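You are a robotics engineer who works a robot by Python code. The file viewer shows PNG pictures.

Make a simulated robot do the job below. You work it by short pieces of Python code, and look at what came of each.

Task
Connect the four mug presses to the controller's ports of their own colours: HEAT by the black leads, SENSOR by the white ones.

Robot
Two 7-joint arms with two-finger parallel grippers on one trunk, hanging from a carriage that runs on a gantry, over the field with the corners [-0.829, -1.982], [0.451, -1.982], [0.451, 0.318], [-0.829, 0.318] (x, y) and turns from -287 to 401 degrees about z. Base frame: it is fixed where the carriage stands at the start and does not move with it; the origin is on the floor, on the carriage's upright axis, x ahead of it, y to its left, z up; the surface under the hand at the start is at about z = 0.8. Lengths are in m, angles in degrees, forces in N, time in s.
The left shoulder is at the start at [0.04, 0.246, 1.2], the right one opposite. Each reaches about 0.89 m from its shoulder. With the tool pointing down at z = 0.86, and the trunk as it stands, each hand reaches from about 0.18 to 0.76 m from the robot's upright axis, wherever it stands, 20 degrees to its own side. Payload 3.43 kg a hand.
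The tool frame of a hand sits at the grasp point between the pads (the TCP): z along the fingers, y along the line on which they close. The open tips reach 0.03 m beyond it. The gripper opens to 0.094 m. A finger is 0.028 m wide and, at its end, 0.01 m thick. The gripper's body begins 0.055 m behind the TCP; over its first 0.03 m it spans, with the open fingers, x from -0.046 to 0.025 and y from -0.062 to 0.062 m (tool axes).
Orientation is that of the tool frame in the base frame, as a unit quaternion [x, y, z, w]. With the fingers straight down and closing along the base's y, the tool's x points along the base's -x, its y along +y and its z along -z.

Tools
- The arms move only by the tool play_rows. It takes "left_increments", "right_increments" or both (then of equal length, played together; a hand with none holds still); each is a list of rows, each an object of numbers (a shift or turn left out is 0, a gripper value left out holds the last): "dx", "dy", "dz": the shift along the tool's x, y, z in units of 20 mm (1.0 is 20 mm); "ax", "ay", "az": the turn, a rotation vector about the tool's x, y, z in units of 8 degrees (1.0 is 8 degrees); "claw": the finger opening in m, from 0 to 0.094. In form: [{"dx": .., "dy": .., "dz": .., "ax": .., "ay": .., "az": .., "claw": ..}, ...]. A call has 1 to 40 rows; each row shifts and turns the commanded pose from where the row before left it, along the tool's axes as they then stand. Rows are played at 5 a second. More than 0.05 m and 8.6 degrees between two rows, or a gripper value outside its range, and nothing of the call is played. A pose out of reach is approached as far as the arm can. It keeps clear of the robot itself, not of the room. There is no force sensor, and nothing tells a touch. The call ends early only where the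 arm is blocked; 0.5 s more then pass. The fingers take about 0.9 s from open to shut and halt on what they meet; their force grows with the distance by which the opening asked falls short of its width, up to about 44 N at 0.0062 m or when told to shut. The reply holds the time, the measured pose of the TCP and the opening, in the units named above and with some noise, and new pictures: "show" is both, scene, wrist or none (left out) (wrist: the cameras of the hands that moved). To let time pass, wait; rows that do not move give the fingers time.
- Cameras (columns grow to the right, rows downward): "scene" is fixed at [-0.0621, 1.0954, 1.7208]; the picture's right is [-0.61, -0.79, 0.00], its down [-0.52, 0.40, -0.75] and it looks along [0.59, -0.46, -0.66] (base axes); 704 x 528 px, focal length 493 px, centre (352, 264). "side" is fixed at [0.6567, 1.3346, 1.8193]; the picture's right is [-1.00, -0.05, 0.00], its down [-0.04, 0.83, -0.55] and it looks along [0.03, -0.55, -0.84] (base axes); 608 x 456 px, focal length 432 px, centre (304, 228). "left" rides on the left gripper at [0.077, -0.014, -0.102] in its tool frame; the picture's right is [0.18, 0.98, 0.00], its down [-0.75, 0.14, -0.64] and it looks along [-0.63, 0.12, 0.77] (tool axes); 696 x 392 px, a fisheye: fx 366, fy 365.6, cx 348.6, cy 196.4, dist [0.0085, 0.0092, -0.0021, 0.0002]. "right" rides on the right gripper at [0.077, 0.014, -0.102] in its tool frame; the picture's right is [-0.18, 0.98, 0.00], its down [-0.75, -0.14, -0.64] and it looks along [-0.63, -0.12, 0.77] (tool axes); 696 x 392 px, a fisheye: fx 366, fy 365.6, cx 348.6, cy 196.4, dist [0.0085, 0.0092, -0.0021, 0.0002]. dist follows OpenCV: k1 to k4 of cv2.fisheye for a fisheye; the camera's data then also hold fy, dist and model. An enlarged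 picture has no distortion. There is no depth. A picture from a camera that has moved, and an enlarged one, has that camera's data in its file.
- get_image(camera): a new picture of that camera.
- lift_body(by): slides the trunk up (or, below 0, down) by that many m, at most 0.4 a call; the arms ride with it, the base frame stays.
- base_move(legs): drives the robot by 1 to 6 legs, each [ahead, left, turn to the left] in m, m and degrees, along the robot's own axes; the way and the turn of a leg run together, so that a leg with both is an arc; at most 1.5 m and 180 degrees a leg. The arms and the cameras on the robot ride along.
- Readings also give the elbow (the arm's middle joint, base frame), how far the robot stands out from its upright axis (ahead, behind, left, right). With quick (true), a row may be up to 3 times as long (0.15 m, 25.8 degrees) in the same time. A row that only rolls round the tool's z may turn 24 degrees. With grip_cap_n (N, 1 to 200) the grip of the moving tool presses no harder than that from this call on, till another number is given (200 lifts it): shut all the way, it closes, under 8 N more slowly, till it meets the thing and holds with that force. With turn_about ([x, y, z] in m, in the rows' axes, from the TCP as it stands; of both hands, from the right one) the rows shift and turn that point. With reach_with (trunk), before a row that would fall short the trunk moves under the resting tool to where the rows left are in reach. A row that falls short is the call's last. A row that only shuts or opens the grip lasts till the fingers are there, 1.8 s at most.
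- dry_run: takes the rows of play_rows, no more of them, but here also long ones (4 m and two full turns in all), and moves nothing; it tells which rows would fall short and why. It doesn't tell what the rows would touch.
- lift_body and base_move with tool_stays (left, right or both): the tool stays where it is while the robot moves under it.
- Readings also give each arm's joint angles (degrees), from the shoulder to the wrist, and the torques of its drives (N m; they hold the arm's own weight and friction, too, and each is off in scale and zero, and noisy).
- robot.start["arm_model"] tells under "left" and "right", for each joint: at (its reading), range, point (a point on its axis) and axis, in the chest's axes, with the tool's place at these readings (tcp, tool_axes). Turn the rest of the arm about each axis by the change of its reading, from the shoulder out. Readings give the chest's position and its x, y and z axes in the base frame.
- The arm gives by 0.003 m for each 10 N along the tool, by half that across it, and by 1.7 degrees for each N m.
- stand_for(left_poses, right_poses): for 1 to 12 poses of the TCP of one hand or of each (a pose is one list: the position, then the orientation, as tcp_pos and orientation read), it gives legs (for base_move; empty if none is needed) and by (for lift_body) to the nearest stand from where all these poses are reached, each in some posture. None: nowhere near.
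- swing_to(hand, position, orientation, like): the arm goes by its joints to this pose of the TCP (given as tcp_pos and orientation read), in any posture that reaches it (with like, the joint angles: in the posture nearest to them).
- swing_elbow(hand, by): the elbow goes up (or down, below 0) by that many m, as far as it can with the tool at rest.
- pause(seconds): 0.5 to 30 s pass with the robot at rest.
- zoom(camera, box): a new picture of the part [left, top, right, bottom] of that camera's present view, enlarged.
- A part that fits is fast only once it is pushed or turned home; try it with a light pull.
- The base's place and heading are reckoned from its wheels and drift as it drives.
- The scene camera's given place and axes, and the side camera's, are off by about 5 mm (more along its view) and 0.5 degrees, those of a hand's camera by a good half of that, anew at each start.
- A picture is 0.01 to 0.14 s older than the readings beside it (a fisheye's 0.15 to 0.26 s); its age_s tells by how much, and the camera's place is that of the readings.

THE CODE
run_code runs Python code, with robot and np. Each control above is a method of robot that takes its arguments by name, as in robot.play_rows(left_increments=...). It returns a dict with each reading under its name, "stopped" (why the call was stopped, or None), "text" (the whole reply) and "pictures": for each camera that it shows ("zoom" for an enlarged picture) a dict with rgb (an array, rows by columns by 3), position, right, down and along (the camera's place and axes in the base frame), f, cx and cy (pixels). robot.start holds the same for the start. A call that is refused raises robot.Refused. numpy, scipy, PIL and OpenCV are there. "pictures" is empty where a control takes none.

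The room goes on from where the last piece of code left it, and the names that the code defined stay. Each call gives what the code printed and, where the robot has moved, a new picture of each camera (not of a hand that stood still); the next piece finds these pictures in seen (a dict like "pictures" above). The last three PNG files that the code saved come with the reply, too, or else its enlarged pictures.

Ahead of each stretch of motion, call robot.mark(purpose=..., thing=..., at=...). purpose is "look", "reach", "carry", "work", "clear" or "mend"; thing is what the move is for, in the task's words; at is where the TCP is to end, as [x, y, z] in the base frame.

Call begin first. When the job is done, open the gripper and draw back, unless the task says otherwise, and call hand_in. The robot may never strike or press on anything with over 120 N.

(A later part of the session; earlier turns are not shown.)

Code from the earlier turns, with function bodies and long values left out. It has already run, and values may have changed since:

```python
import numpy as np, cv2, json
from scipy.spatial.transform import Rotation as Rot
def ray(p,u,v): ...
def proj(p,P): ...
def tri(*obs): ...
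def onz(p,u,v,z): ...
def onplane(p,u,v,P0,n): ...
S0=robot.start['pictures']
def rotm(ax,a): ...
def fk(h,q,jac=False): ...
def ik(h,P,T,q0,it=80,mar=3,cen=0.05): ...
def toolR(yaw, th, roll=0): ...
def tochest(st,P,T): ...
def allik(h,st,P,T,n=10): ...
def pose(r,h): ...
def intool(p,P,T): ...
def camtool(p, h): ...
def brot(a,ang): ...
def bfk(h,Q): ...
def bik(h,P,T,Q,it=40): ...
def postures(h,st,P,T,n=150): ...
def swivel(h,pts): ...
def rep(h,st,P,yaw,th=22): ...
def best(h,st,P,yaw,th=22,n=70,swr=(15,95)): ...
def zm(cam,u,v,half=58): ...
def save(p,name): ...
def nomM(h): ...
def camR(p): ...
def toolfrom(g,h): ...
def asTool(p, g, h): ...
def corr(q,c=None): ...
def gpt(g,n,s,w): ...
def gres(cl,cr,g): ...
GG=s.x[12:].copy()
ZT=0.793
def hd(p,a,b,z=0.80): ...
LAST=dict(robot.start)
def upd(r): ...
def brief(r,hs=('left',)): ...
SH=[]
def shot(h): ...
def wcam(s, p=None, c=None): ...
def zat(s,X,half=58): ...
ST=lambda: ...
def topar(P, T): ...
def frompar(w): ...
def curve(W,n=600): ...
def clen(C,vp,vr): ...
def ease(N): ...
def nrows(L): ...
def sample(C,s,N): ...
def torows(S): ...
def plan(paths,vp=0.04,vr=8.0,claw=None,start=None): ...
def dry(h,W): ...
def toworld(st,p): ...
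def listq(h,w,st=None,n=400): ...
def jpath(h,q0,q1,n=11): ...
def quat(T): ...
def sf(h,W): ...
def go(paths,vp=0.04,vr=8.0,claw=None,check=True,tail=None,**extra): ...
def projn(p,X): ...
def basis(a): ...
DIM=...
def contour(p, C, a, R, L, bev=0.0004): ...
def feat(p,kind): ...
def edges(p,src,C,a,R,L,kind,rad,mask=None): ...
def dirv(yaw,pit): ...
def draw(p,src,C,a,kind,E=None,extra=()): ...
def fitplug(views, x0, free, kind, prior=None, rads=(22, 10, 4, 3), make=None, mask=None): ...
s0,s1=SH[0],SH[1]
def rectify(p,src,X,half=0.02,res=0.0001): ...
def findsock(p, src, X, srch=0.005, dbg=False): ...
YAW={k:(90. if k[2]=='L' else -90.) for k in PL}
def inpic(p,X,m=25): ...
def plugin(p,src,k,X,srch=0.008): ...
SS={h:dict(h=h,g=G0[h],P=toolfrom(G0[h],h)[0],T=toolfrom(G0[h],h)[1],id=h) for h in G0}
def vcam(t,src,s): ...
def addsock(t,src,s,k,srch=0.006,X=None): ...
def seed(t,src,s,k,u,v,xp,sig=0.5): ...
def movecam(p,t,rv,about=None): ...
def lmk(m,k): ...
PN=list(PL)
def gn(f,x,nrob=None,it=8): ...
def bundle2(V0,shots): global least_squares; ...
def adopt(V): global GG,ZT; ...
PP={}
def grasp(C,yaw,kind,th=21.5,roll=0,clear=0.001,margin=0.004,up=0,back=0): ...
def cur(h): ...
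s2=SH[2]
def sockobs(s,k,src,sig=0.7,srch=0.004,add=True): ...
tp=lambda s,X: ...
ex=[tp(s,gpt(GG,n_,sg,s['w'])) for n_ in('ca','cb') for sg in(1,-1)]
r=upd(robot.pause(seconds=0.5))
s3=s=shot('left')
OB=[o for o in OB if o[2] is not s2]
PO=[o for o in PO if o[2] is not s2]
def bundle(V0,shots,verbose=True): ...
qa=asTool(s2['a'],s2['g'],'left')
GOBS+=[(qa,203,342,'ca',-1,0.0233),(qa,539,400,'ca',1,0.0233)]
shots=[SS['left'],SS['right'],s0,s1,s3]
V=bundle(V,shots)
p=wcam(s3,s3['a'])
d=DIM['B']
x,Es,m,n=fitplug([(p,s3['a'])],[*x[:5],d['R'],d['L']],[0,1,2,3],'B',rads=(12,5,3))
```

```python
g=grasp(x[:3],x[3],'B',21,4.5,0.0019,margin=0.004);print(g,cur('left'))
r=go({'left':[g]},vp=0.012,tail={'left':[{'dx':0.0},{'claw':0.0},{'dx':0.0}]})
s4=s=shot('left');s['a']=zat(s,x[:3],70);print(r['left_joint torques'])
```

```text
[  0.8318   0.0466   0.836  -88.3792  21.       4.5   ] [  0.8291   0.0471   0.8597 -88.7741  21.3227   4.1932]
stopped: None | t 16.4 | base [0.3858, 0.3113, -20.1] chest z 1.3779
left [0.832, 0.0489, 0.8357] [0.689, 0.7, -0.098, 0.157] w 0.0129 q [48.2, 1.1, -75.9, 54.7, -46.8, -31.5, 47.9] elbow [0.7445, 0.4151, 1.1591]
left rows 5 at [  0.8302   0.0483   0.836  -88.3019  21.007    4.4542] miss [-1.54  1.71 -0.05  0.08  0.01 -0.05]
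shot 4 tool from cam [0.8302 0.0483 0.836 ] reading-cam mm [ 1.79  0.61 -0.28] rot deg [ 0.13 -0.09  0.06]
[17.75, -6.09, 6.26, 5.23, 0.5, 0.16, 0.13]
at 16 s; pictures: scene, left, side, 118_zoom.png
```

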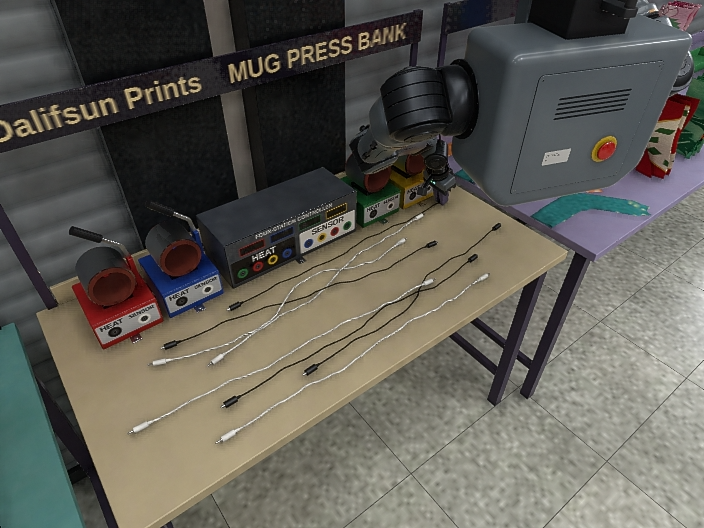

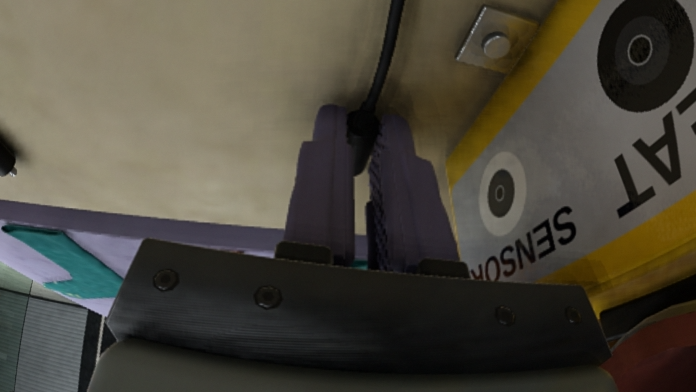

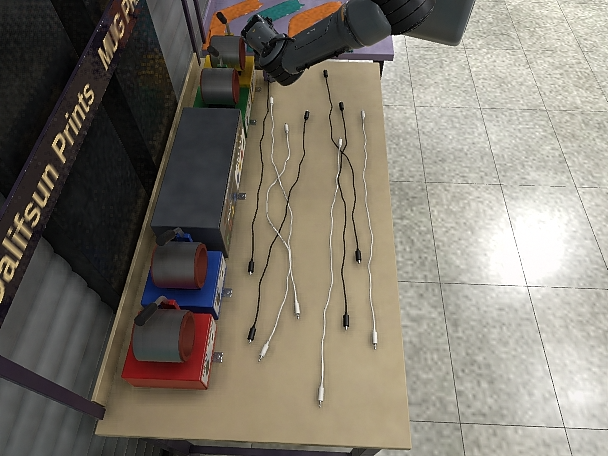

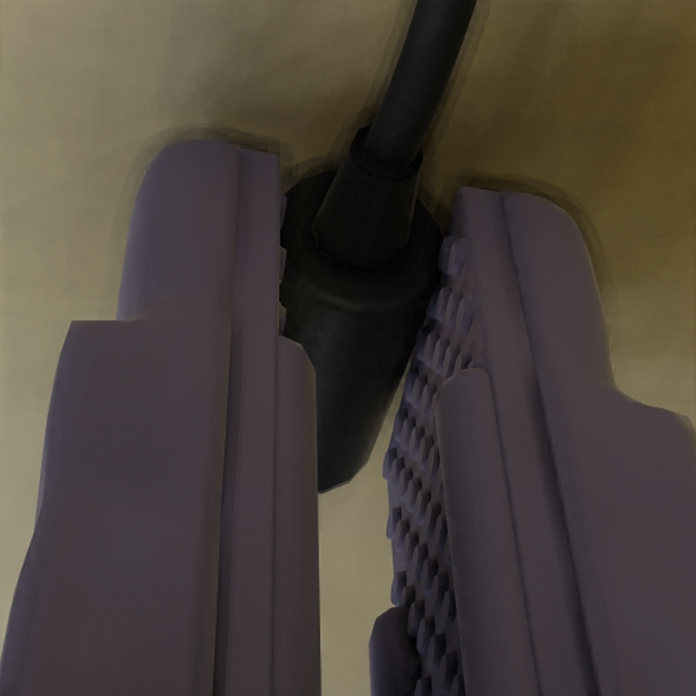

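```python
RS=np.array([0.01500,0.00853])
def locate(s,keys,half=58,sp=0.003,sr=0.25,keep=False,verbose=True,pre=None):
    # refine the tool pose of shot s from sockets; sets s['P'],s['T'] (given ones kept as P0,T0)
    s.setdefault('P0',s['P'].copy());s.setdefault('T0',s['T'].copy());s['P']=s['P0'].copy();s['T']=s['T0'].copy();obs=[]
    for k in keys:
        X=lmk(V['m'],k);u,v=proj(wcam(s),X)
        if not(15<u<681 and 8<v<384):print(k,'out of view');continue
        if k not in s:s[k]=zat(s,X,half)
        src=s[k];p=wcam(s,src);f=findsock(p,src,X,0.005)
        if f is None or f['n']<45:print(k,'not found',f and f['n']);continue
        obs.append((k,asTool(src,s['g'],s['h']),f['uv'],f['R']/((f['X']-p['position'])@p['along']),f['n'],src))
    def f_(e):
        P=s['P0']+e[:3];T=Rot.from_rotvec(e[3:]).as_matrix()@s['T0'];r=[]
        for k,q,uv,aR,n,src in obs:
            q=corr(q);X=T.T@(lmk(V['m'],k)-P);w=1 if n>105 else 0.35
            r+=list((projn(q,X)[0]-uv)/0.8*w);D=(X-q['position'])@q['along'];r.append((RS[0]/D-aR[0])*q['f']/0.6*w)
        return np.r_[r,e[:3]/sp,e[3:]/np.radians(sr)]
    so=gn(f_,np.zeros(6),3*len(obs));e=so.x;sd=np.sqrt(np.diag(np.linalg.inv(so.jac.T@so.jac)))
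    if keep:
        for k,q,uv,aR,n,src in obs:OB.append(('hand',src,s,k,*uv,0.8 if n>105 else 2.0))
    s['P']=s['P0']+e[:3];s['T']=Rot.from_rotvec(e[3:]).as_matrix()@s['T0']
    if verbose:print('located',np.round(topar(s['P'],s['T']),4),'shift mm',np.round(e[:3]*1e3,2),'deg',np.round(np.degrees(e[3:]),2),'sd',np.round(sd[:3]*1e3,2),'\n   n',[(o[0],o[4]) for o in obs],'res',np.round(so.fun[:-6],1))
    return e
e=locate(s4,['pyS','pyH'])
def inhand_make(x): # x[0],x[2]: centre in tool axes; x[4]: lean of the fingers against the plug
    t=np.radians(x[4]);a=np.array([-np.cos(t),np.sin(np.radians(x[3])),np.sin(t)]);return x[:3],a/np.linalg.norm(a)
def handmask(q,w):
    c=q['position']
    def m(X,K):
        t=np.linspace(0,0.97,120)[None,:,None];S_=c+(X[:,None]-c)*t;ax,ay,z=np.abs(S_[...,0]),np.abs(S_[...,1]),S_[...,2]
        hit=(ax<0.0147)&(z<0.0302)&(ay>w/2-0.0006)
        hit|=(ax<0.0147)&(ax>0.007)&(z<0.008)&(ay>w/2-0.0026)
        return ~hit.any(1)
    return m
Ct=s4['T'].T@(np.r_[x[:2],ZT+DIM['B']['R']]-s4['P']);at=s4['T'].T@dirv(x[3],0);print('expected in tool',Ct,at)
def inhand(s,kind,x0,free=(0,2,4),prior=None,rads=(20,8,4,3),name='a.png',key='a'):
    q=corr(asTool(s[key],s['g'],s['h']));d=DIM[kind]
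    x,Es,m,n=fitplug([(q,s[key])],[*x0[:5],d['R'],d['L']],free,kind,prior=prior,rads=rads,make=inhand_make,mask=handmask(q,s['w']))
    C,a=inhand_make(x);print('in hand',np.round(x[:3]*1e3,2),'skew %.2f lean %.2f'%(x[3],x[4]),'med %.2f'%m,n,'of',int(Es[0][2].sum()))
    s['ih']=x;s['ihim']=draw(q,s[key],C,a,kind,Es[0]);return x
h0=[Ct[0],0,Ct[2],0,21.0]
hx=inhand(s4,'B',h0,free=(0,1,2),prior={1:(0,0.0003)});i1=s4['ihim']
print('world',s4['P']+s4['T']@hx[:3])
hx2=inhand(s4,'B',h0);save(np.hstack([i1,s4['ihim']]),'a.png')
```

```text
located [  0.832    0.0469   0.8367 -88.393   21.0142   4.4576] shift mm [ 1.76 -1.4   0.77] deg [-0.01 -0.   -0.09] sd [0.09 0.08 0.23] 
   n [('pyS', 146), ('pyH', 146)] res [-0.1  0.1 -0.8  0.1 -0.1 -0. ]
expected in tool [-0.003  -0.0003  0.0313] [-0.9335  0.0002  0.3586]
in hand [-3.43 -0.29 31.33] skew 0.00 lean 21.00 med 0.40 13 of 13
world [0.8343 0.0325 0.8088]
in hand [-4.63  0.   33.41] skew 0.00 lean 19.24 med 0.42 11 of 11
at 16 s; pictures: a.png
```

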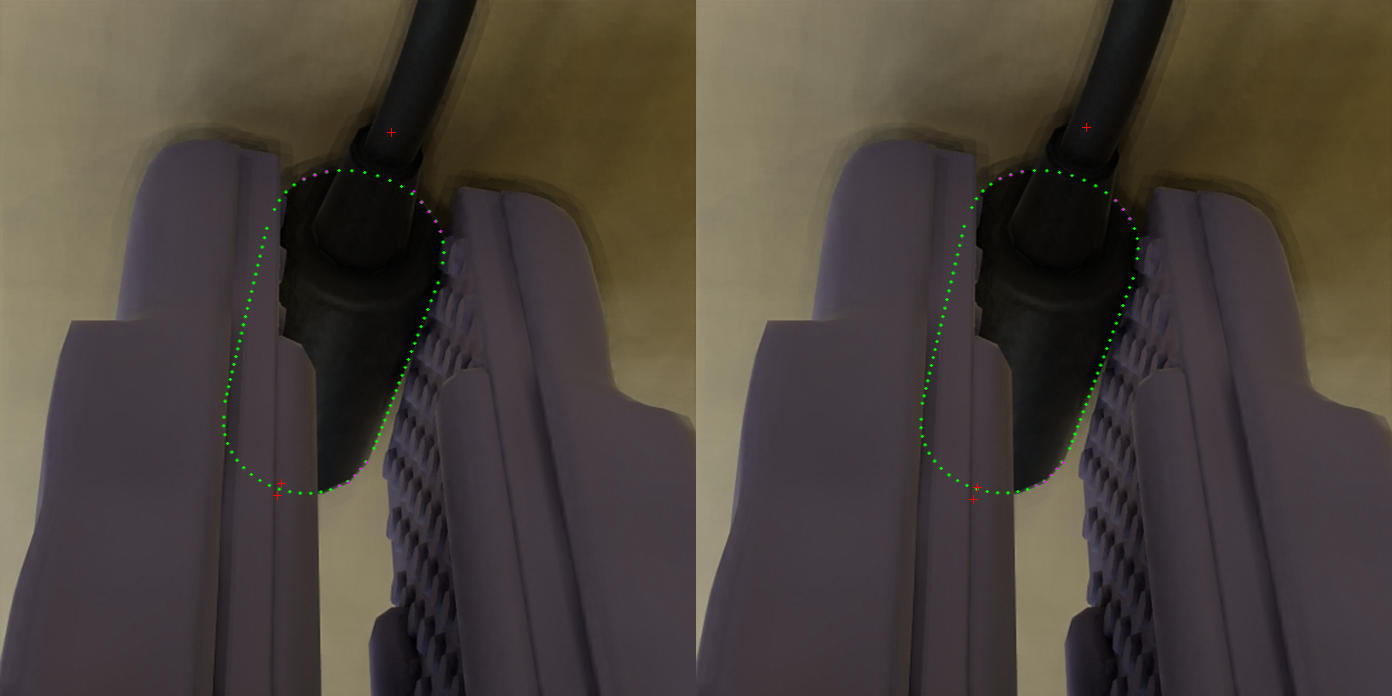

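```python
CMD={'left':topar(s4['P'],s4['T'])};HOLD={'left':dict(kind='B',C=np.array([-0.0033,-0.0003,0.0313]),lean=21.0,ref=s4)}
DIM['B'].update(pin=0.011,rel=0.010);DIM['W'].update(pin=0.015,rel=0.010)
camcur=cur
def cur(h): return CMD[h].copy() if h in CMD else camcur(h)
def go(paths,vp=0.04,vr=8.0,claw=None,tail=None,settle=2,**extra):
    kw,Ss=plan(paths,vp,vr,claw)
    for h in paths: kw[h+'_increments']+=[dict(t) for t in (tail or [])]+[{'dx':0.0} for _ in range(settle)]
    t=robot.dry_run(**kw)['text']
    if not t.startswith('every row') and 'reach_with' not in extra: print('NOT MOVED:',t);return None
    r=upd(robot.play_rows(**kw,**extra));brief(r,tuple(paths))
    for h in paths:
        CMD[h]=Ss[h][-1].copy();print(h,'rows',len(kw[h+'_increments']),'cmd',np.round(CMD[h],4),'reading-cmd',np.round((topar(*pose(r,h))-CMD[h])*[1e3,1e3,1e3,1,1,1],1),'tq',r[h+'_joint torques'])
    return r
def seat(h,k,gap,dz=0,dy=0):
    # hand pose with the held plug's face 'gap' short of socket k
    H=HOLD[h];psi=np.degrees(V['m'][1]);T=toolR(psi,H['lean']);a=dirv(psi,0)
    P=lmk(V['m'],k)-a*(gap+DIM[H['kind']]['L']/2)-T@H['C']+[0,dy,dz]
    return np.r_[P,psi,H['lean'],0]
e=seat('left','cbH',0.024);print(e)
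W=[[0.826,0.055,0.93,-88,21,3],[0.80,0.25,0.965,-62,21,0],[0.755,0.46,0.94,-22,21],[0.725,0.595,0.90,0,21],[0.78,e[1],0.872,0,21],e]
robot.mark(purpose='carry',thing='black lead plug to the controller\'s blue HEAT port',at=[float(v) for v in e[:3]])
r=go({'left':W},vp=0.035,vr=7)
```

```text
[ 0.8276  0.6025  0.8691  0.0686 21.      0.    ]
stopped: None | t 21.8 | base [0.3858, 0.3113, -20.1] chest z 1.3774
left [0.8276, 0.6024, 0.8699] [-0.002, 0.983, 0.002, 0.183] w 0.0129 q [14.5, 81.4, -65.9, 116.5, -23.8, -40.7, 119.0] elbow [0.653, 0.8303, 1.3027]
left rows 25 cmd [ 0.8276  0.6025  0.8691  0.0686 21.      0.    ] reading-cmd [-0.  -0.1  0.8  0.2  0.1  0.2] tq [4.96, 13.2, 6.11, 3.59, 0.59, -0.2, 0.11]
at 22 s; pictures: scene, left, side
```

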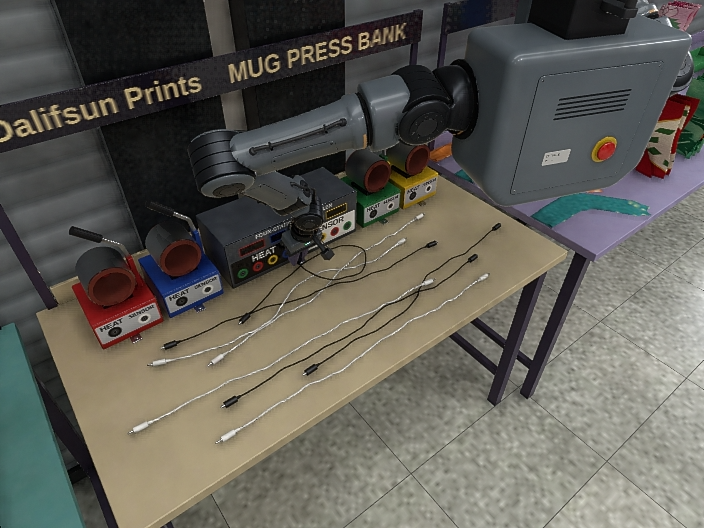

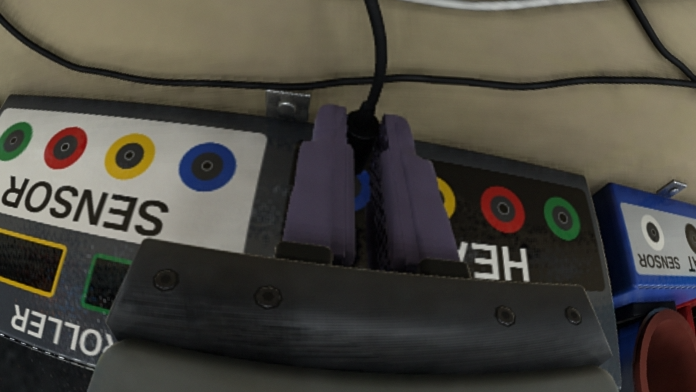

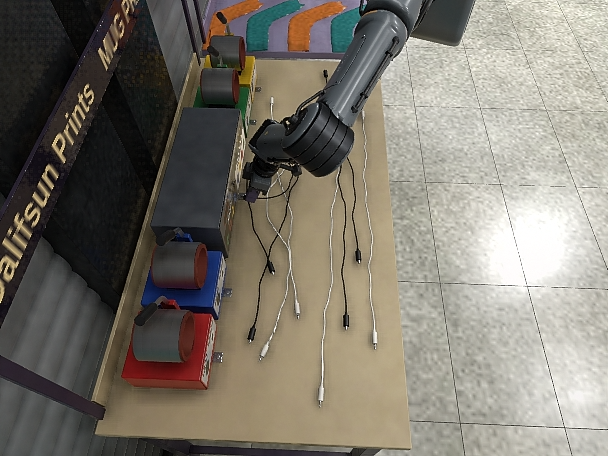

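```python
s5=s=shot('left')
e=locate(s,['cbS','cyS','crS','cgS','crH','cgH','pbS'],half=45,keep=True)
def handzoom(s):
    s['a']=zm(s['h'],*( (360,140) if s['h']=='left' else (340,140)),58)
def same(sa,sb,key='a'):
    # picture of shot sa redrawn in the frame of sb's zoom
    qa=asTool(sa[key],sa['g'],sa['h']);qb=asTool(sb[key],sb['g'],sb['h'])
    K=lambda q:np.array([[q['f'],0,q['cx']-.5],[0,q['f'],q['cy']-.5],[0,0,1]]);Rm=lambda q:np.array([q['right'],q['down'],q['along']])
    Hm=K(qb)@Rm(qb)@np.linalg.inv(Rm(qa))@np.linalg.inv(K(qa));return cv2.warpPerspective(np.asarray(sa[key]['rgb'],np.uint8),Hm,(696,696))
def bright(im,g=0.6): return (255*(np.asarray(im)/255.)**g).astype(np.uint8)
def handmask(q,w):
    c=q['position']
    def m(X,K):
        t=np.linspace(0,0.97,120)[None,:,None];S_=c+(X[:,None]-c)*t;ax,ay,z=np.abs(S_[...,0]),np.abs(S_[...,1]),S_[...,2]
        near=np.sign(c[1])*S_[...,1]
        hit=(ax<0.0147)&(z<0.0302)&(near>w/2-0.0002)
        hit|=(ax<0.0147)&(ax>0.007)&(z<0.008)&(near>w/2-0.0018)
        return ~hit.any(1)
    return m
handzoom(s);H=HOLD['left'];q=corr(asTool(s['a'],s['g'],'left'));a_=inhand_make([0,0,0,0,H['lean']])[1]
im=draw(q,{'rgb':bright(s['a']['rgb'])},H['C'],a_,'B',None,[s['T'].T@(lmk(V['m'],'cbH')-s['P'])])
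save(np.hstack([bright(same(s4,s)),im]),'a.png')
def fixcam(t,src): 
    return movecam(movecam(src,V[t][:3],V[t][3:]),np.r_[V['base'][:2],0],[0,0,V['base'][2]],np.array([0.88,0.55,0]))
def fixzoom(t,X,half=50):
    src=zm(t,*projn(fixcam(t,S0[t]),X)[0],half);return src,fixcam(t,src)
src,p=fixzoom('side',lmk(V['m'],'cbH')-[0.02,0,0],25)
save(draw(p,src,s['P']+s['T']@H['C'],s['T']@a_,'B',None,[lmk(V['m'],'cbH')]),'b.png')
```

```text
shot 5 tool from cam [0.8254 0.6029 0.8723] reading-cam mm [ 2.16 -0.5  -2.37] rot deg [0.03 0.12 0.15]
cgS out of view
located [ 0.8268  0.6009  0.8718  0.2176 21.2088  0.1132] shift mm [ 1.38 -2.   -0.51] deg [-0.04 -0.    0.1 ] sd [0.14 0.08 0.23] 
   n [('cbS', 135), ('cyS', 144), ('crS', 144), ('crH', 128), ('cgH', 134), ('pbS', 146)] res [-0.4 -0.2 -0.9  0.4  0.   0.6 -0.1  0.2  0.3 -0.3 -0.2 -0.2  0.7  0.5 -0.6 -0.2 -0.3 -0.3]
at 22 s; pictures: a.png, b.png
```

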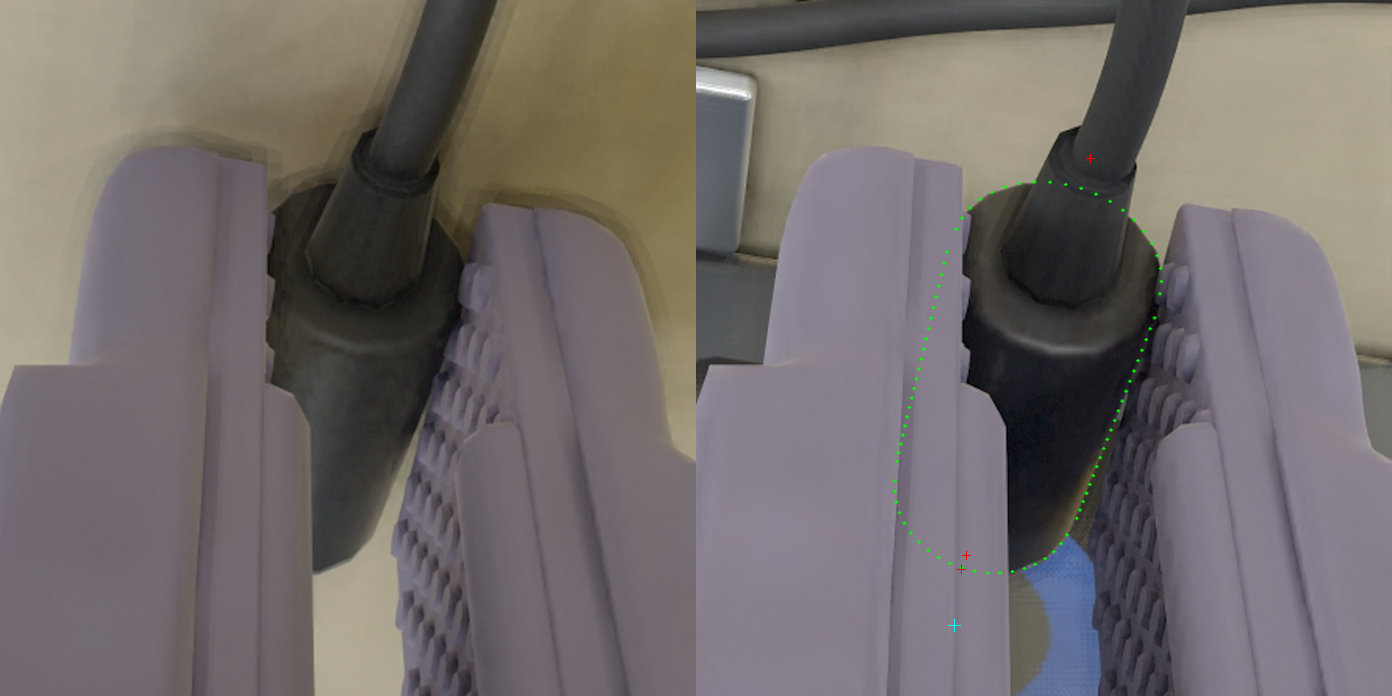

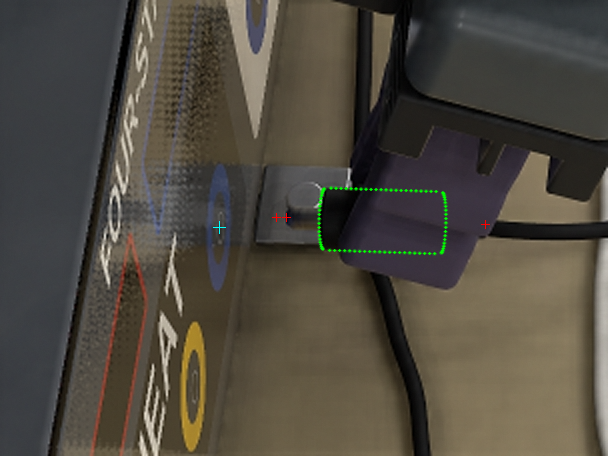

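```python
CMD['left']=topar(s5['P'],s5['T'])
def rowsgo(h,S,tail=(),settle=2,**extra):
    rows=torows([cur(h)]+list(S))+[dict(t) for t in tail]+[{'dx':0.0} for _ in range(settle)]
    r=upd(robot.play_rows(**{h+'_increments':rows},**extra));CMD[h]=np.array(S[-1]).copy()
    print('stopped',r['stopped'],'t',r['clock'],'w',r[h+'_grip_width'],'q',r[h+'_joint angles'],'tq',r[h+'_joint torques']);return r
k='cbH';e=seat('left',k,0)
robot.mark(purpose='work',thing='press the black plug into the controller\'s blue HEAT port',at=[float(v) for v in e[:3]])
mid=(CMD['left']+2*seat('left',k,0.018))/3
r=rowsgo('left',[mid]+[seat('left',k,g_) for g_ in(0.016,0.012,0.008,0.004,0.0)])
def check(h,k,keys,side=True):
    s=shot(h);locate(s,keys,half=45);handzoom(s);H=HOLD[h];q=corr(asTool(s['a'],s['g'],h));a_=inhand_make([0,0,0,0,H['lean']])[1]
    print('actual-cmd mm',np.round((topar(s['P'],s['T'])-CMD[h])*[1e3,1e3,1e3,1,1,1],2))
    F_=s['P']+s['T']@(H['C']+a_*DIM[H['kind']]['L']/2);print('plug face - socket mm',np.round((F_-lmk(V['m'],k))*1e3,2))
    im=draw(q,{'rgb':bright(s['a']['rgb'])},H['C'],a_,H['kind'],None,[s['T'].T@(lmk(V['m'],k)-s['P'])])
    src,p=fixzoom('side',lmk(V['m'],k)-[0.015,0,0],25);X=[lmk(V['m'],k)]
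    b=bright(src['rgb']);b2=draw(p,{'rgb':b},s['P']+s['T']@H['C'],s['T']@a_,H['kind'],None,X)
    save(np.hstack([im,np.vstack([b[54:402],b2[54:402]])]),'a.png');return s
s6=check('left',k,['cbS','cyS','crS','crH','cgH'])
```

```text
stopped None t 23.4 w 0.0128 q [16.2, 79.6, -64.4, 113.0, -27.2, -38.5, 119.1] tq [8.3, 13.15, 8.76, 1.07, 1.35, -0.71, 0.2]
shot 6 tool from cam [0.8457 0.6048 0.8666] reading-cam mm [ 1.37 -1.    0.54] rot deg [-0.15  0.02 -0.22]
located [ 0.8457  0.6026  0.8676  0.1057 20.8864  0.1274] shift mm [-0.01 -2.2   1.04] deg [-0.03 -0.   -0.11] sd [0.12 0.09 0.15] 
   n [('cbS', 137), ('cyS', 146), ('crS', 146), ('crH', 125), ('cgH', 125)] res [-0.4 -0.  -0.2  0.5  0.   1.3 -0.1 -0.   0.8 -0.3 -0.  -0.4  0.3  0.1 -1.3]
actual-cmd mm [-5.92  0.04 -1.48  0.04 -0.11  0.13]
plug face - socket mm [-5.98  0.12 -1.54]
at 23 s; pictures: scene, left, side, a.png
```

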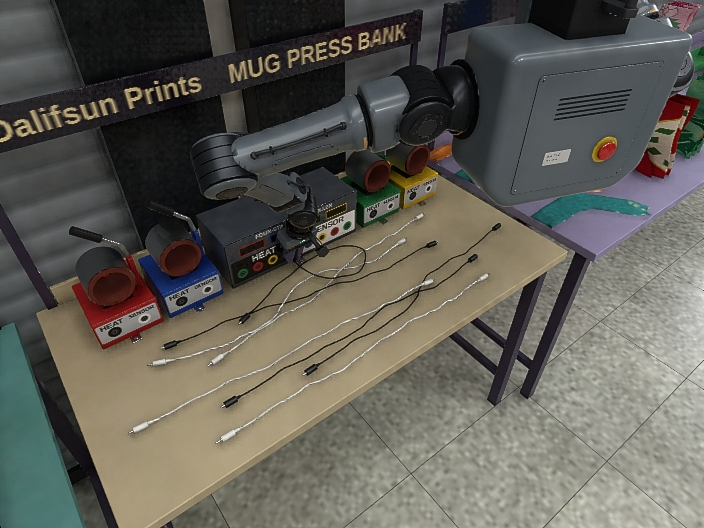

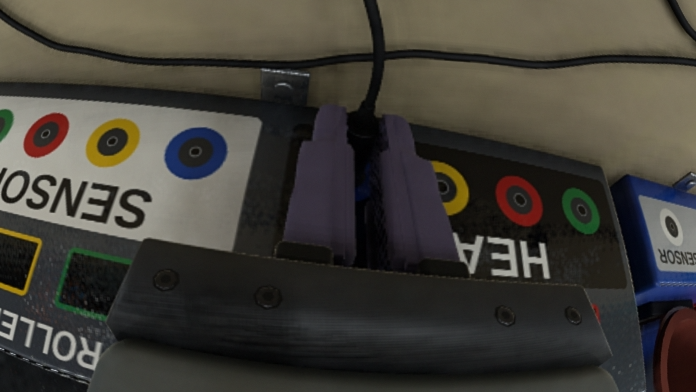

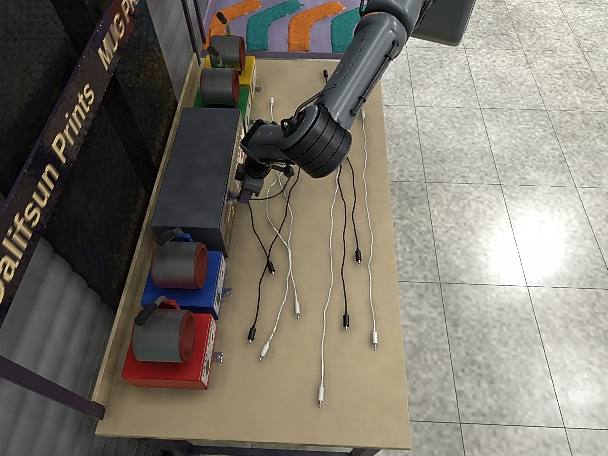

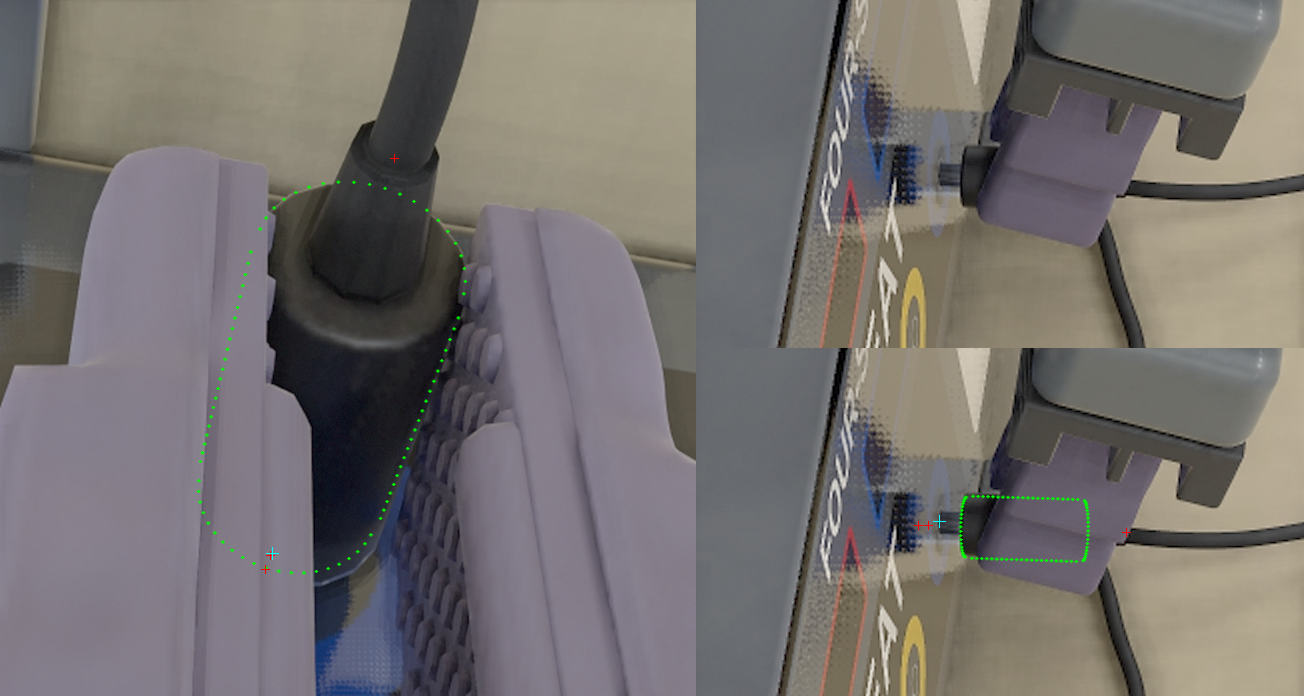

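```python
def force(h,q,dt,off=np.array([-0.016,0,0.036])):
    P,T,J,pts=fk(h,np.array(q),True);Rz=rotm([0,0,1],np.radians(ST()[2]));r_=T@off
    Jp=J[:3]+np.cross(J[3:].T,r_).T;w=np.array([1,1,1,1,3,3,3.])
    F,res,_,_=np.linalg.lstsq((Jp.T)*w[:,None],np.array(dt)*w,rcond=None);return Rz@F,np.array(dt)-Jp.T@F,Jp
t_free=np.array([4.96,13.2,6.11,3.59,0.59,-0.2,0.11])
F,res,Jp=force('left',LAST['left_joint angles'],np.array(LAST['left_joint torques'])-t_free);print(F,res)
Rz=rotm([0,0,1],np.radians(ST()[2]));print('tau per N of x',Jp.T@(Rz.T@[1,0,0]))
r=upd(robot.pause(seconds=1.0));print(r['left_joint angles'],r['left_joint torques'],r['left_tcp_pos'])
s7=check('left',k,['cbS','cyS','crS','crH','cgH'])
```

```text
[ 7.262   0.0316 -4.0195] [ 0.9551 -0.4463  0.4255 -0.3599 -0.3631  0.0317  0.0895]
tau per N of x [ 0.5052  0.1565  0.4746 -0.2289  0.2046 -0.0996  0.    ]
[16.2, 79.6, -64.4, 113.0, -27.3, -38.5, 119.2] [8.2, 13.37, 8.95, 1.47, 1.42, -0.7, 0.13] [0.8471, 0.6038, 0.8671]
shot 7 tool from cam [0.8458 0.6047 0.8665] reading-cam mm [ 1.29 -0.91  0.57] rot deg [ 0.07  0.14 -0.18]
located [ 0.8459  0.6026  0.8676  0.1117 20.8746  0.1304] shift mm [ 0.08 -2.14  1.03] deg [-0.03 -0.   -0.11] sd [0.12 0.09 0.15] 
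   n [('cbS', 137), ('cyS', 146), ('crS', 146), ('crH', 125), ('cgH', 124)] res [-0.4  0.  -0.   0.6  0.   1.3 -0.1 -0.   0.8 -0.2 -0.2 -0.3  0.3  0.2 -1.5]
actual-cmd mm [-5.74  0.01 -1.51  0.04 -0.13  0.13]
plug face - socket mm [-5.8   0.09 -1.57]
at 24 s; pictures: scene, side, a.png
```

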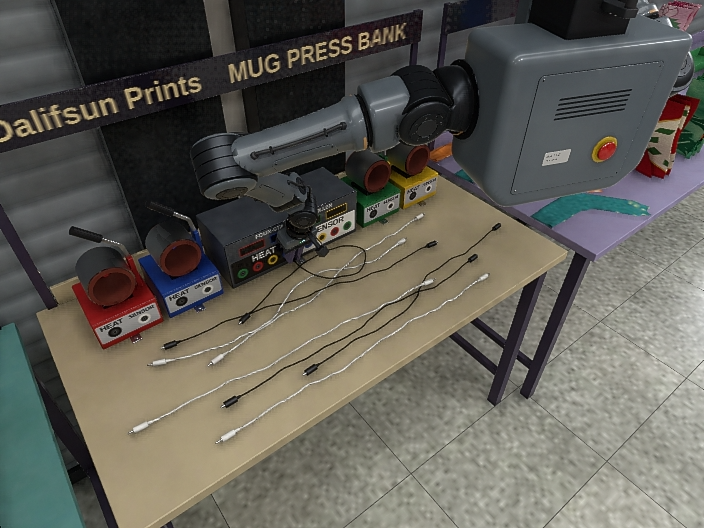

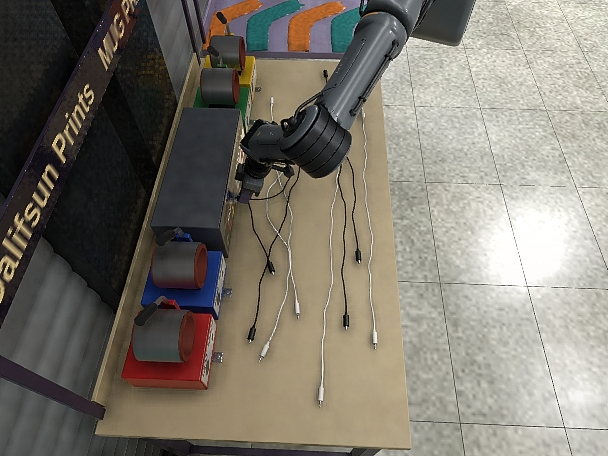

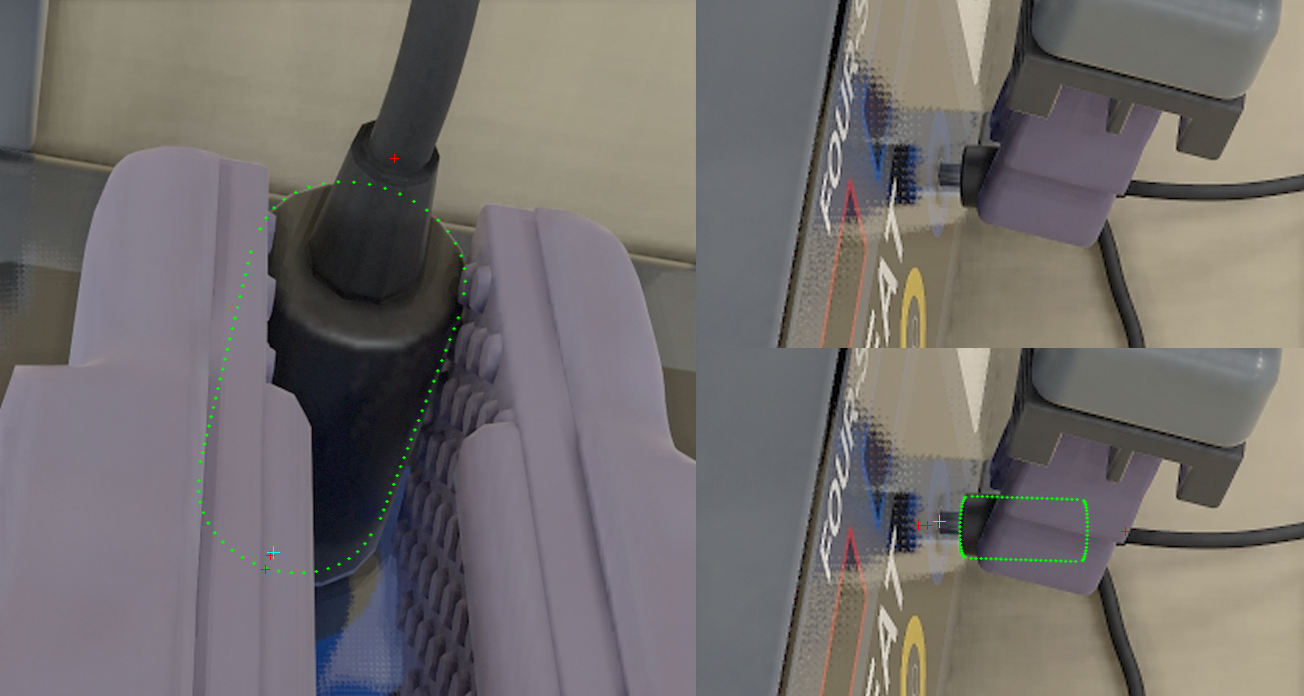

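```python
def fkw(h,q,st=None):
    st=st or ST();P,T=fk(h,q);return topar(toworld(st,P),rotm([0,0,1],np.radians(st[2]))@T)
U=np.array([1e3,1e3,1e3,1,1,1])
for s,q,z in [(s3,[49.0,2.8,-74.5,59.6,-50.3,-33.2,50.9],1.3779),(s4,[48.2,1.1,-75.9,54.7,-46.8,-31.5,47.9],1.3779),(s5,[14.5,81.4,-65.9,116.5,-23.8,-40.7,119.0],1.3774),(s7,[16.2,79.6,-64.4,113.0,-27.3,-38.5,119.2],LAST['chest position'][2])]:
    f=fkw('left',q,(0.3858,0.3113,-20.1,z));L_=topar(s['P'],s['T']);G_=topar(s.get('P0',s['P']),s.get('T0',s['T']));R_=topar(s['Pr'],s['Tr'])
    print(s['id'],'fk-loc',np.round((f-L_)*U,1),'cam-loc',np.round((G_-L_)*U,1),'read-loc',np.round((R_-L_)*U,1))
print(LAST['chest position'],LAST['chest axes'],LAST['robot x, y, heading'])
P,T,J,pts=fk('left',np.array(LAST['left_joint angles']),True)
for K in ([1,1,1,1,1,1,1],[1,1,1,1,.3,.3,.3]):
    Cm=Rz@Jp@np.diag(1/np.array(K))@Jp.T@Rz.T;print(Cm/Cm[0,0])
```

```text
3 fk-loc [ 0.2  1.4 -1.   0.2 -0.   0.1] cam-loc [0. 0. 0. 0. 0. 0.] read-loc [-1.   1.1 -0.6 -0.   0.  -0. ]
4 fk-loc [-0.8  1.2 -0.8  0.1 -0.  -0. ] cam-loc [-1.8  1.4 -0.8  0.1 -0.  -0. ] read-loc [ 0.   2.  -1.   0.1 -0.1  0.1]
5 fk-loc [-1.4  2.5 -1.   0.  -0.1  0. ] cam-loc [-1.4  2.   0.5 -0.1 -0.   0. ] read-loc [ 0.8  1.5 -1.9  0.  -0.1  0.1]
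7 fk-loc [ 0.2  1.7 -0.2  0.  -0.1 -0. ] cam-loc [-0.1  2.1 -1.   0.1 -0.   0. ] read-loc [ 1.2  1.2 -0.5 -0.1 -0.1  0.1]
[0.3862, 0.3105, 1.3776] [[0.9387, -0.3447, -0.0008], [0.3447, 0.9387, -0.0002], [0.0008, -0.0001, 1.0]] [0.3858, 0.3113, -20.1]
[[ 1.      0.0586  0.5407]
 [ 0.0586  1.1149 -0.0815]
 [ 0.5407 -0.0815  0.4155]]
[[ 1.      0.0373  0.5245]
 [ 0.0373  1.0974 -0.071 ]
 [ 0.5245 -0.071   0.3792]]
at 24 s; pictures: none, as the robot has not moved
```

```python
r=rowsgo('left',[seat('left',k,-0.001,dz=0.002),seat('left',k,-0.003,dz=0.0035)])
print(force('left',r['left_joint angles'],np.array(r['left_joint torques'])-t_free)[:2])
s8=check('left',k,['cbS','cyS','crS','crH','cgH'])
```

```text
stopped None t 25.3 w 0.0129 q [16.6, 79.5, -64.0, 112.7, -28.8, -37.9, 119.7] tq [10.82, 14.14, 11.22, 1.22, 1.96, -1.29, 0.22]
(array([8.676 , 0.3739, 1.3185]), array([ 1.1288, -0.8776,  0.6558, -0.3702, -0.4821, -0.0677,  0.1035]))
shot 8 tool from cam [0.8471 0.6041 0.8674] reading-cam mm [ 0.36 -0.38 -0.29] rot deg [ 0.05 -0.02 -0.1 ]
located [ 0.8467  0.6027  0.8681 -0.044  20.2625  0.0861] shift mm [-0.44 -1.38  0.71] deg [-0.11 -0.   -0.07] sd [0.13 0.08 0.15] 
   n [('cbS', 136), ('cyS', 144), ('crS', 146), ('crH', 125), ('cgH', 127)] res [-0.3  0.3 -0.1  0.4 -0.2  1.1 -0.1 -0.1  0.7 -0.3 -0.2 -0.6  0.4  0.1 -1.2]
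actual-cmd mm [-7.94  0.14 -4.47 -0.11 -0.74  0.09]
plug face - socket mm [-5.3   0.13 -1.33]
at 25 s; pictures: scene, side, a.png
```

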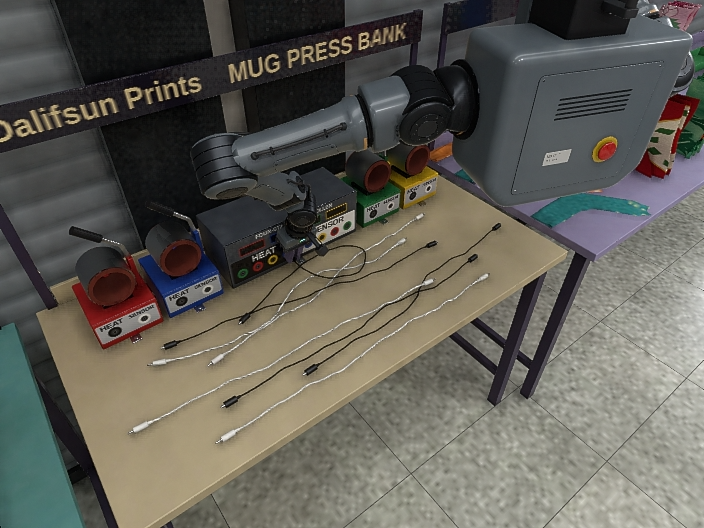

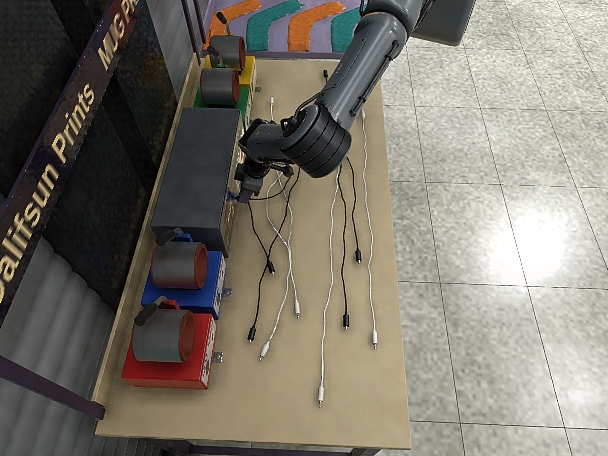

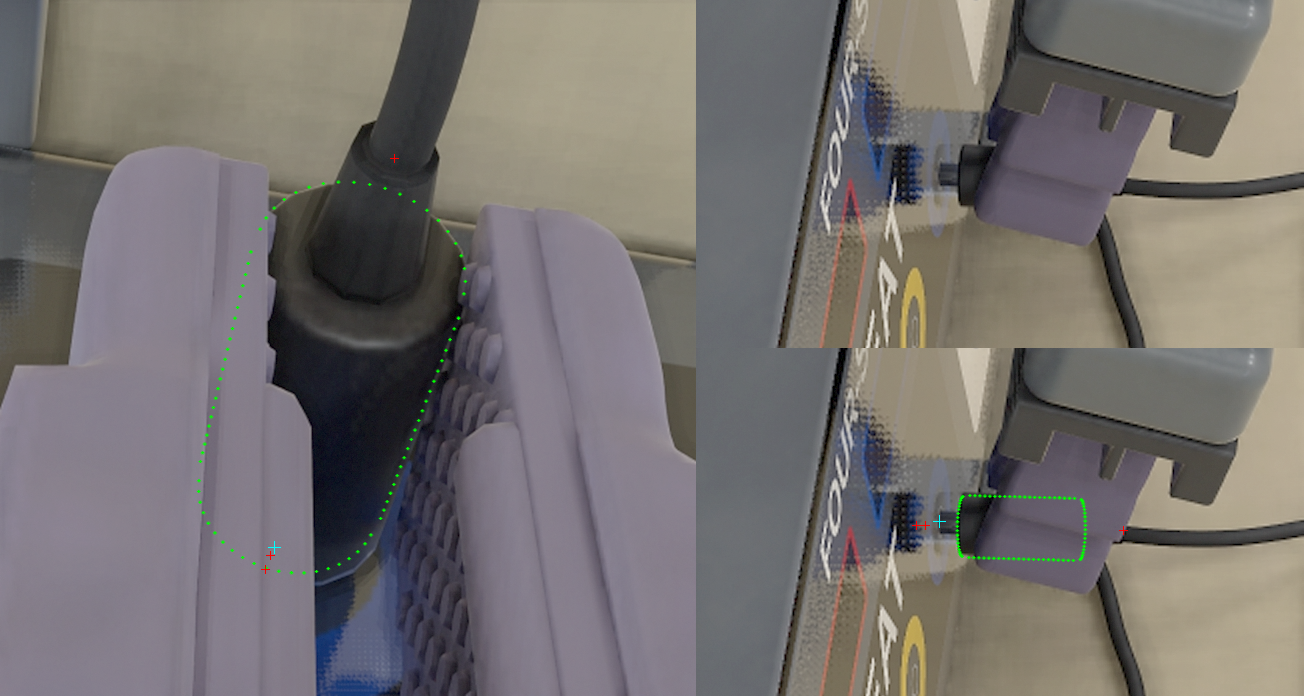

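```python
r=rowsgo('left',[seat('left',k,-0.005,dz=0.005),seat('left',k,-0.007,dz=0.0065)])
print(force('left',r['left_joint angles'],np.array(r['left_joint torques'])-t_free)[:2])
s9=check('left',k,['cbS','cyS','crS','crH','cgH'])
```

```text
stopped None t 26.2 w 0.0129 q [17.1, 79.6, -63.6, 112.7, -30.3, -37.6, 120.3] tq [12.05, 14.91, 12.69, 0.56, 2.8, -1.56, 0.18]
(array([11.9694,  0.2476,  1.3511]), array([ 0.6907, -0.5258,  0.5658, -0.342 , -0.3283,  0.0056,  0.065 ]))
shot 9 tool from cam [0.8479 0.6041 0.8703] reading-cam mm [ 0.34  0.36 -0.04] rot deg [0.04 0.03 0.02]
located [ 0.848   0.6026  0.8708 -0.0684 19.8446  0.2298] shift mm [ 0.18 -1.53  0.44] deg [-0.09 -0.    0.01] sd [0.14 0.09 0.14] 
   n [('cbS', 141), ('cyS', 144), ('crS', 146), ('crH', 125), ('cgH', 131)] res [-0.2  0.3 -0.4  0.2 -0.2  0.7 -0.1 -0.   0.3 -0.3 -0.3 -0.6  0.5  0.2 -1.2]
actual-cmd mm [-10.6    0.04  -4.8   -0.14  -1.16   0.23]
plug face - socket mm [-4.17  0.1   1.14]
at 26 s; pictures: scene, side, a.png
```

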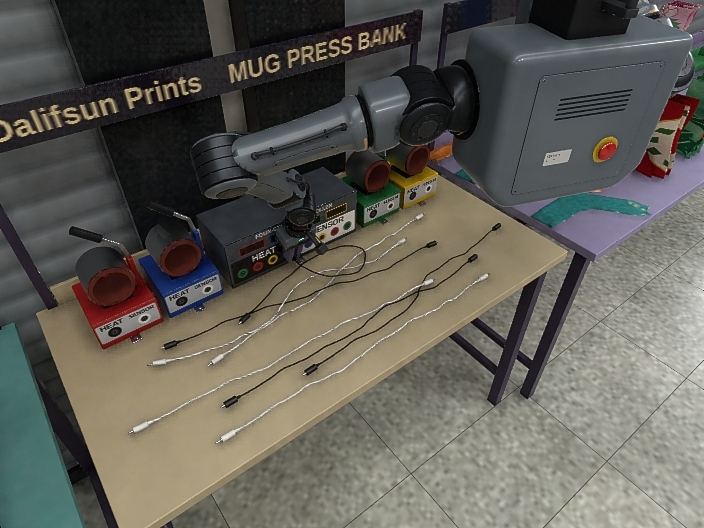

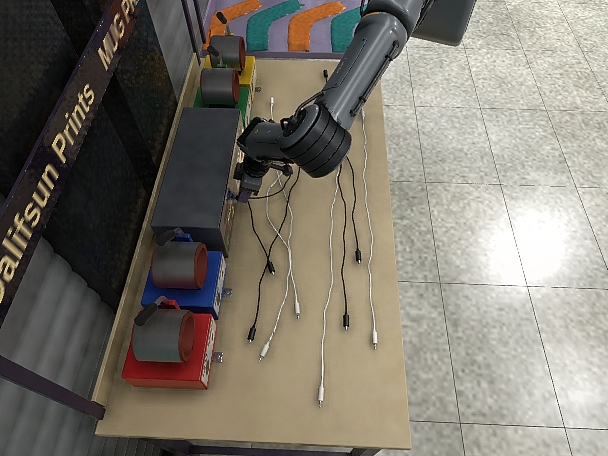

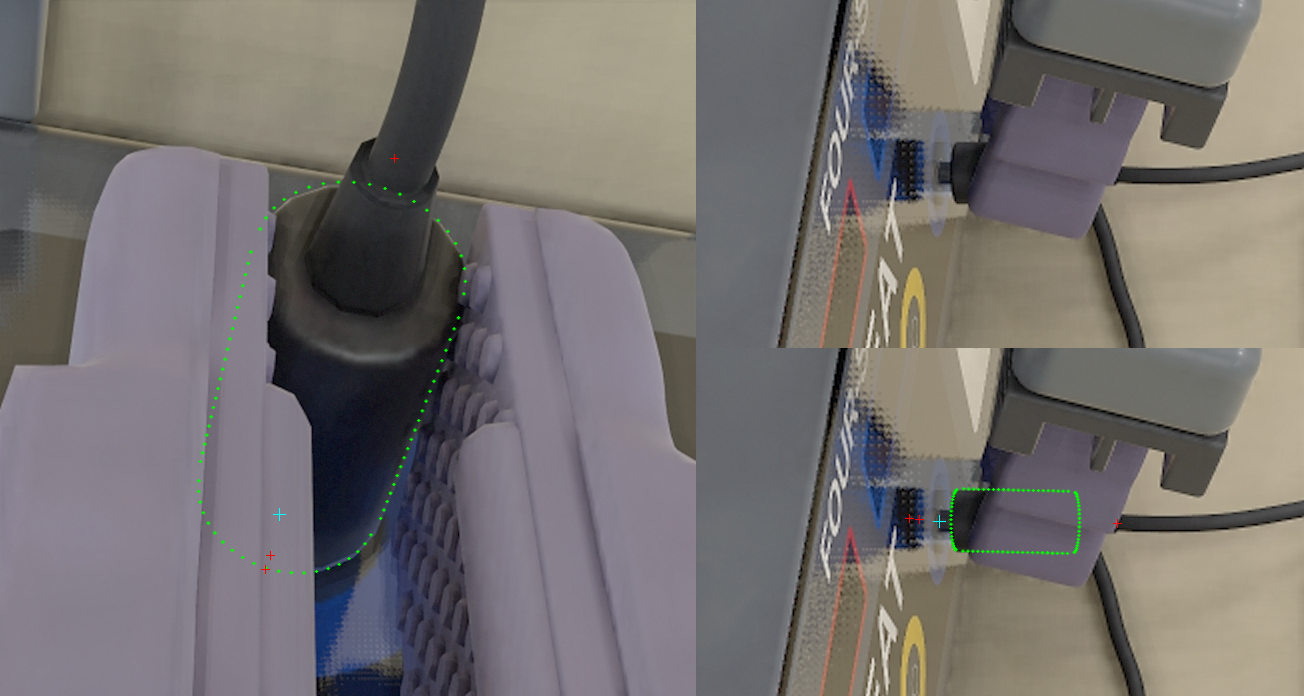

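```python
r=rowsgo('left',[seat('left',k,-0.009,dz=0.006),seat('left',k,-0.011,dz=0.006)])
print(force('left',r['left_joint angles'],np.array(r['left_joint torques'])-t_free)[:2])
s10=check('left',k,['cbS','cyS','crS','crH','cgH'])
```

```text
stopped None t 27.1 w 0.0129 q [17.3, 79.2, -63.3, 112.2, -30.7, -37.4, 120.3] tq [11.99, 14.53, 12.5, 0.37, 2.78, -1.41, 0.13]
(array([12.3884, -0.1236, -0.1125]), array([ 0.817 , -0.4737,  0.5844, -0.4586, -0.3596,  0.0554,  0.0212]))
shot 10 tool from cam [0.8526 0.6044 0.869 ] reading-cam mm [-0.08 -1.    0.64] rot deg [0.04 0.09 0.19]
located [ 0.852   0.6025  0.8705 -0.0093 20.0164  0.2623] shift mm [-0.57 -1.86  1.52] deg [-0.03 -0.    0.13] sd [0.14 0.08 0.13] 
   n [('cbS', 138), ('cyS', 144), ('crS', 144), ('crH', 127), ('cgH', 133)] res [-0.5 -0.2 -0.5  0.8  0.2  1.2 -0.2  0.   0.4 -0.1 -0.1  0.1  0.2  0.2 -0.9]
actual-cmd mm [-10.62  -0.04  -4.6   -0.08  -0.98   0.26]
plug face - socket mm [-0.11  0.07  0.91]
at 27 s; pictures: scene, left, side, a.png
```

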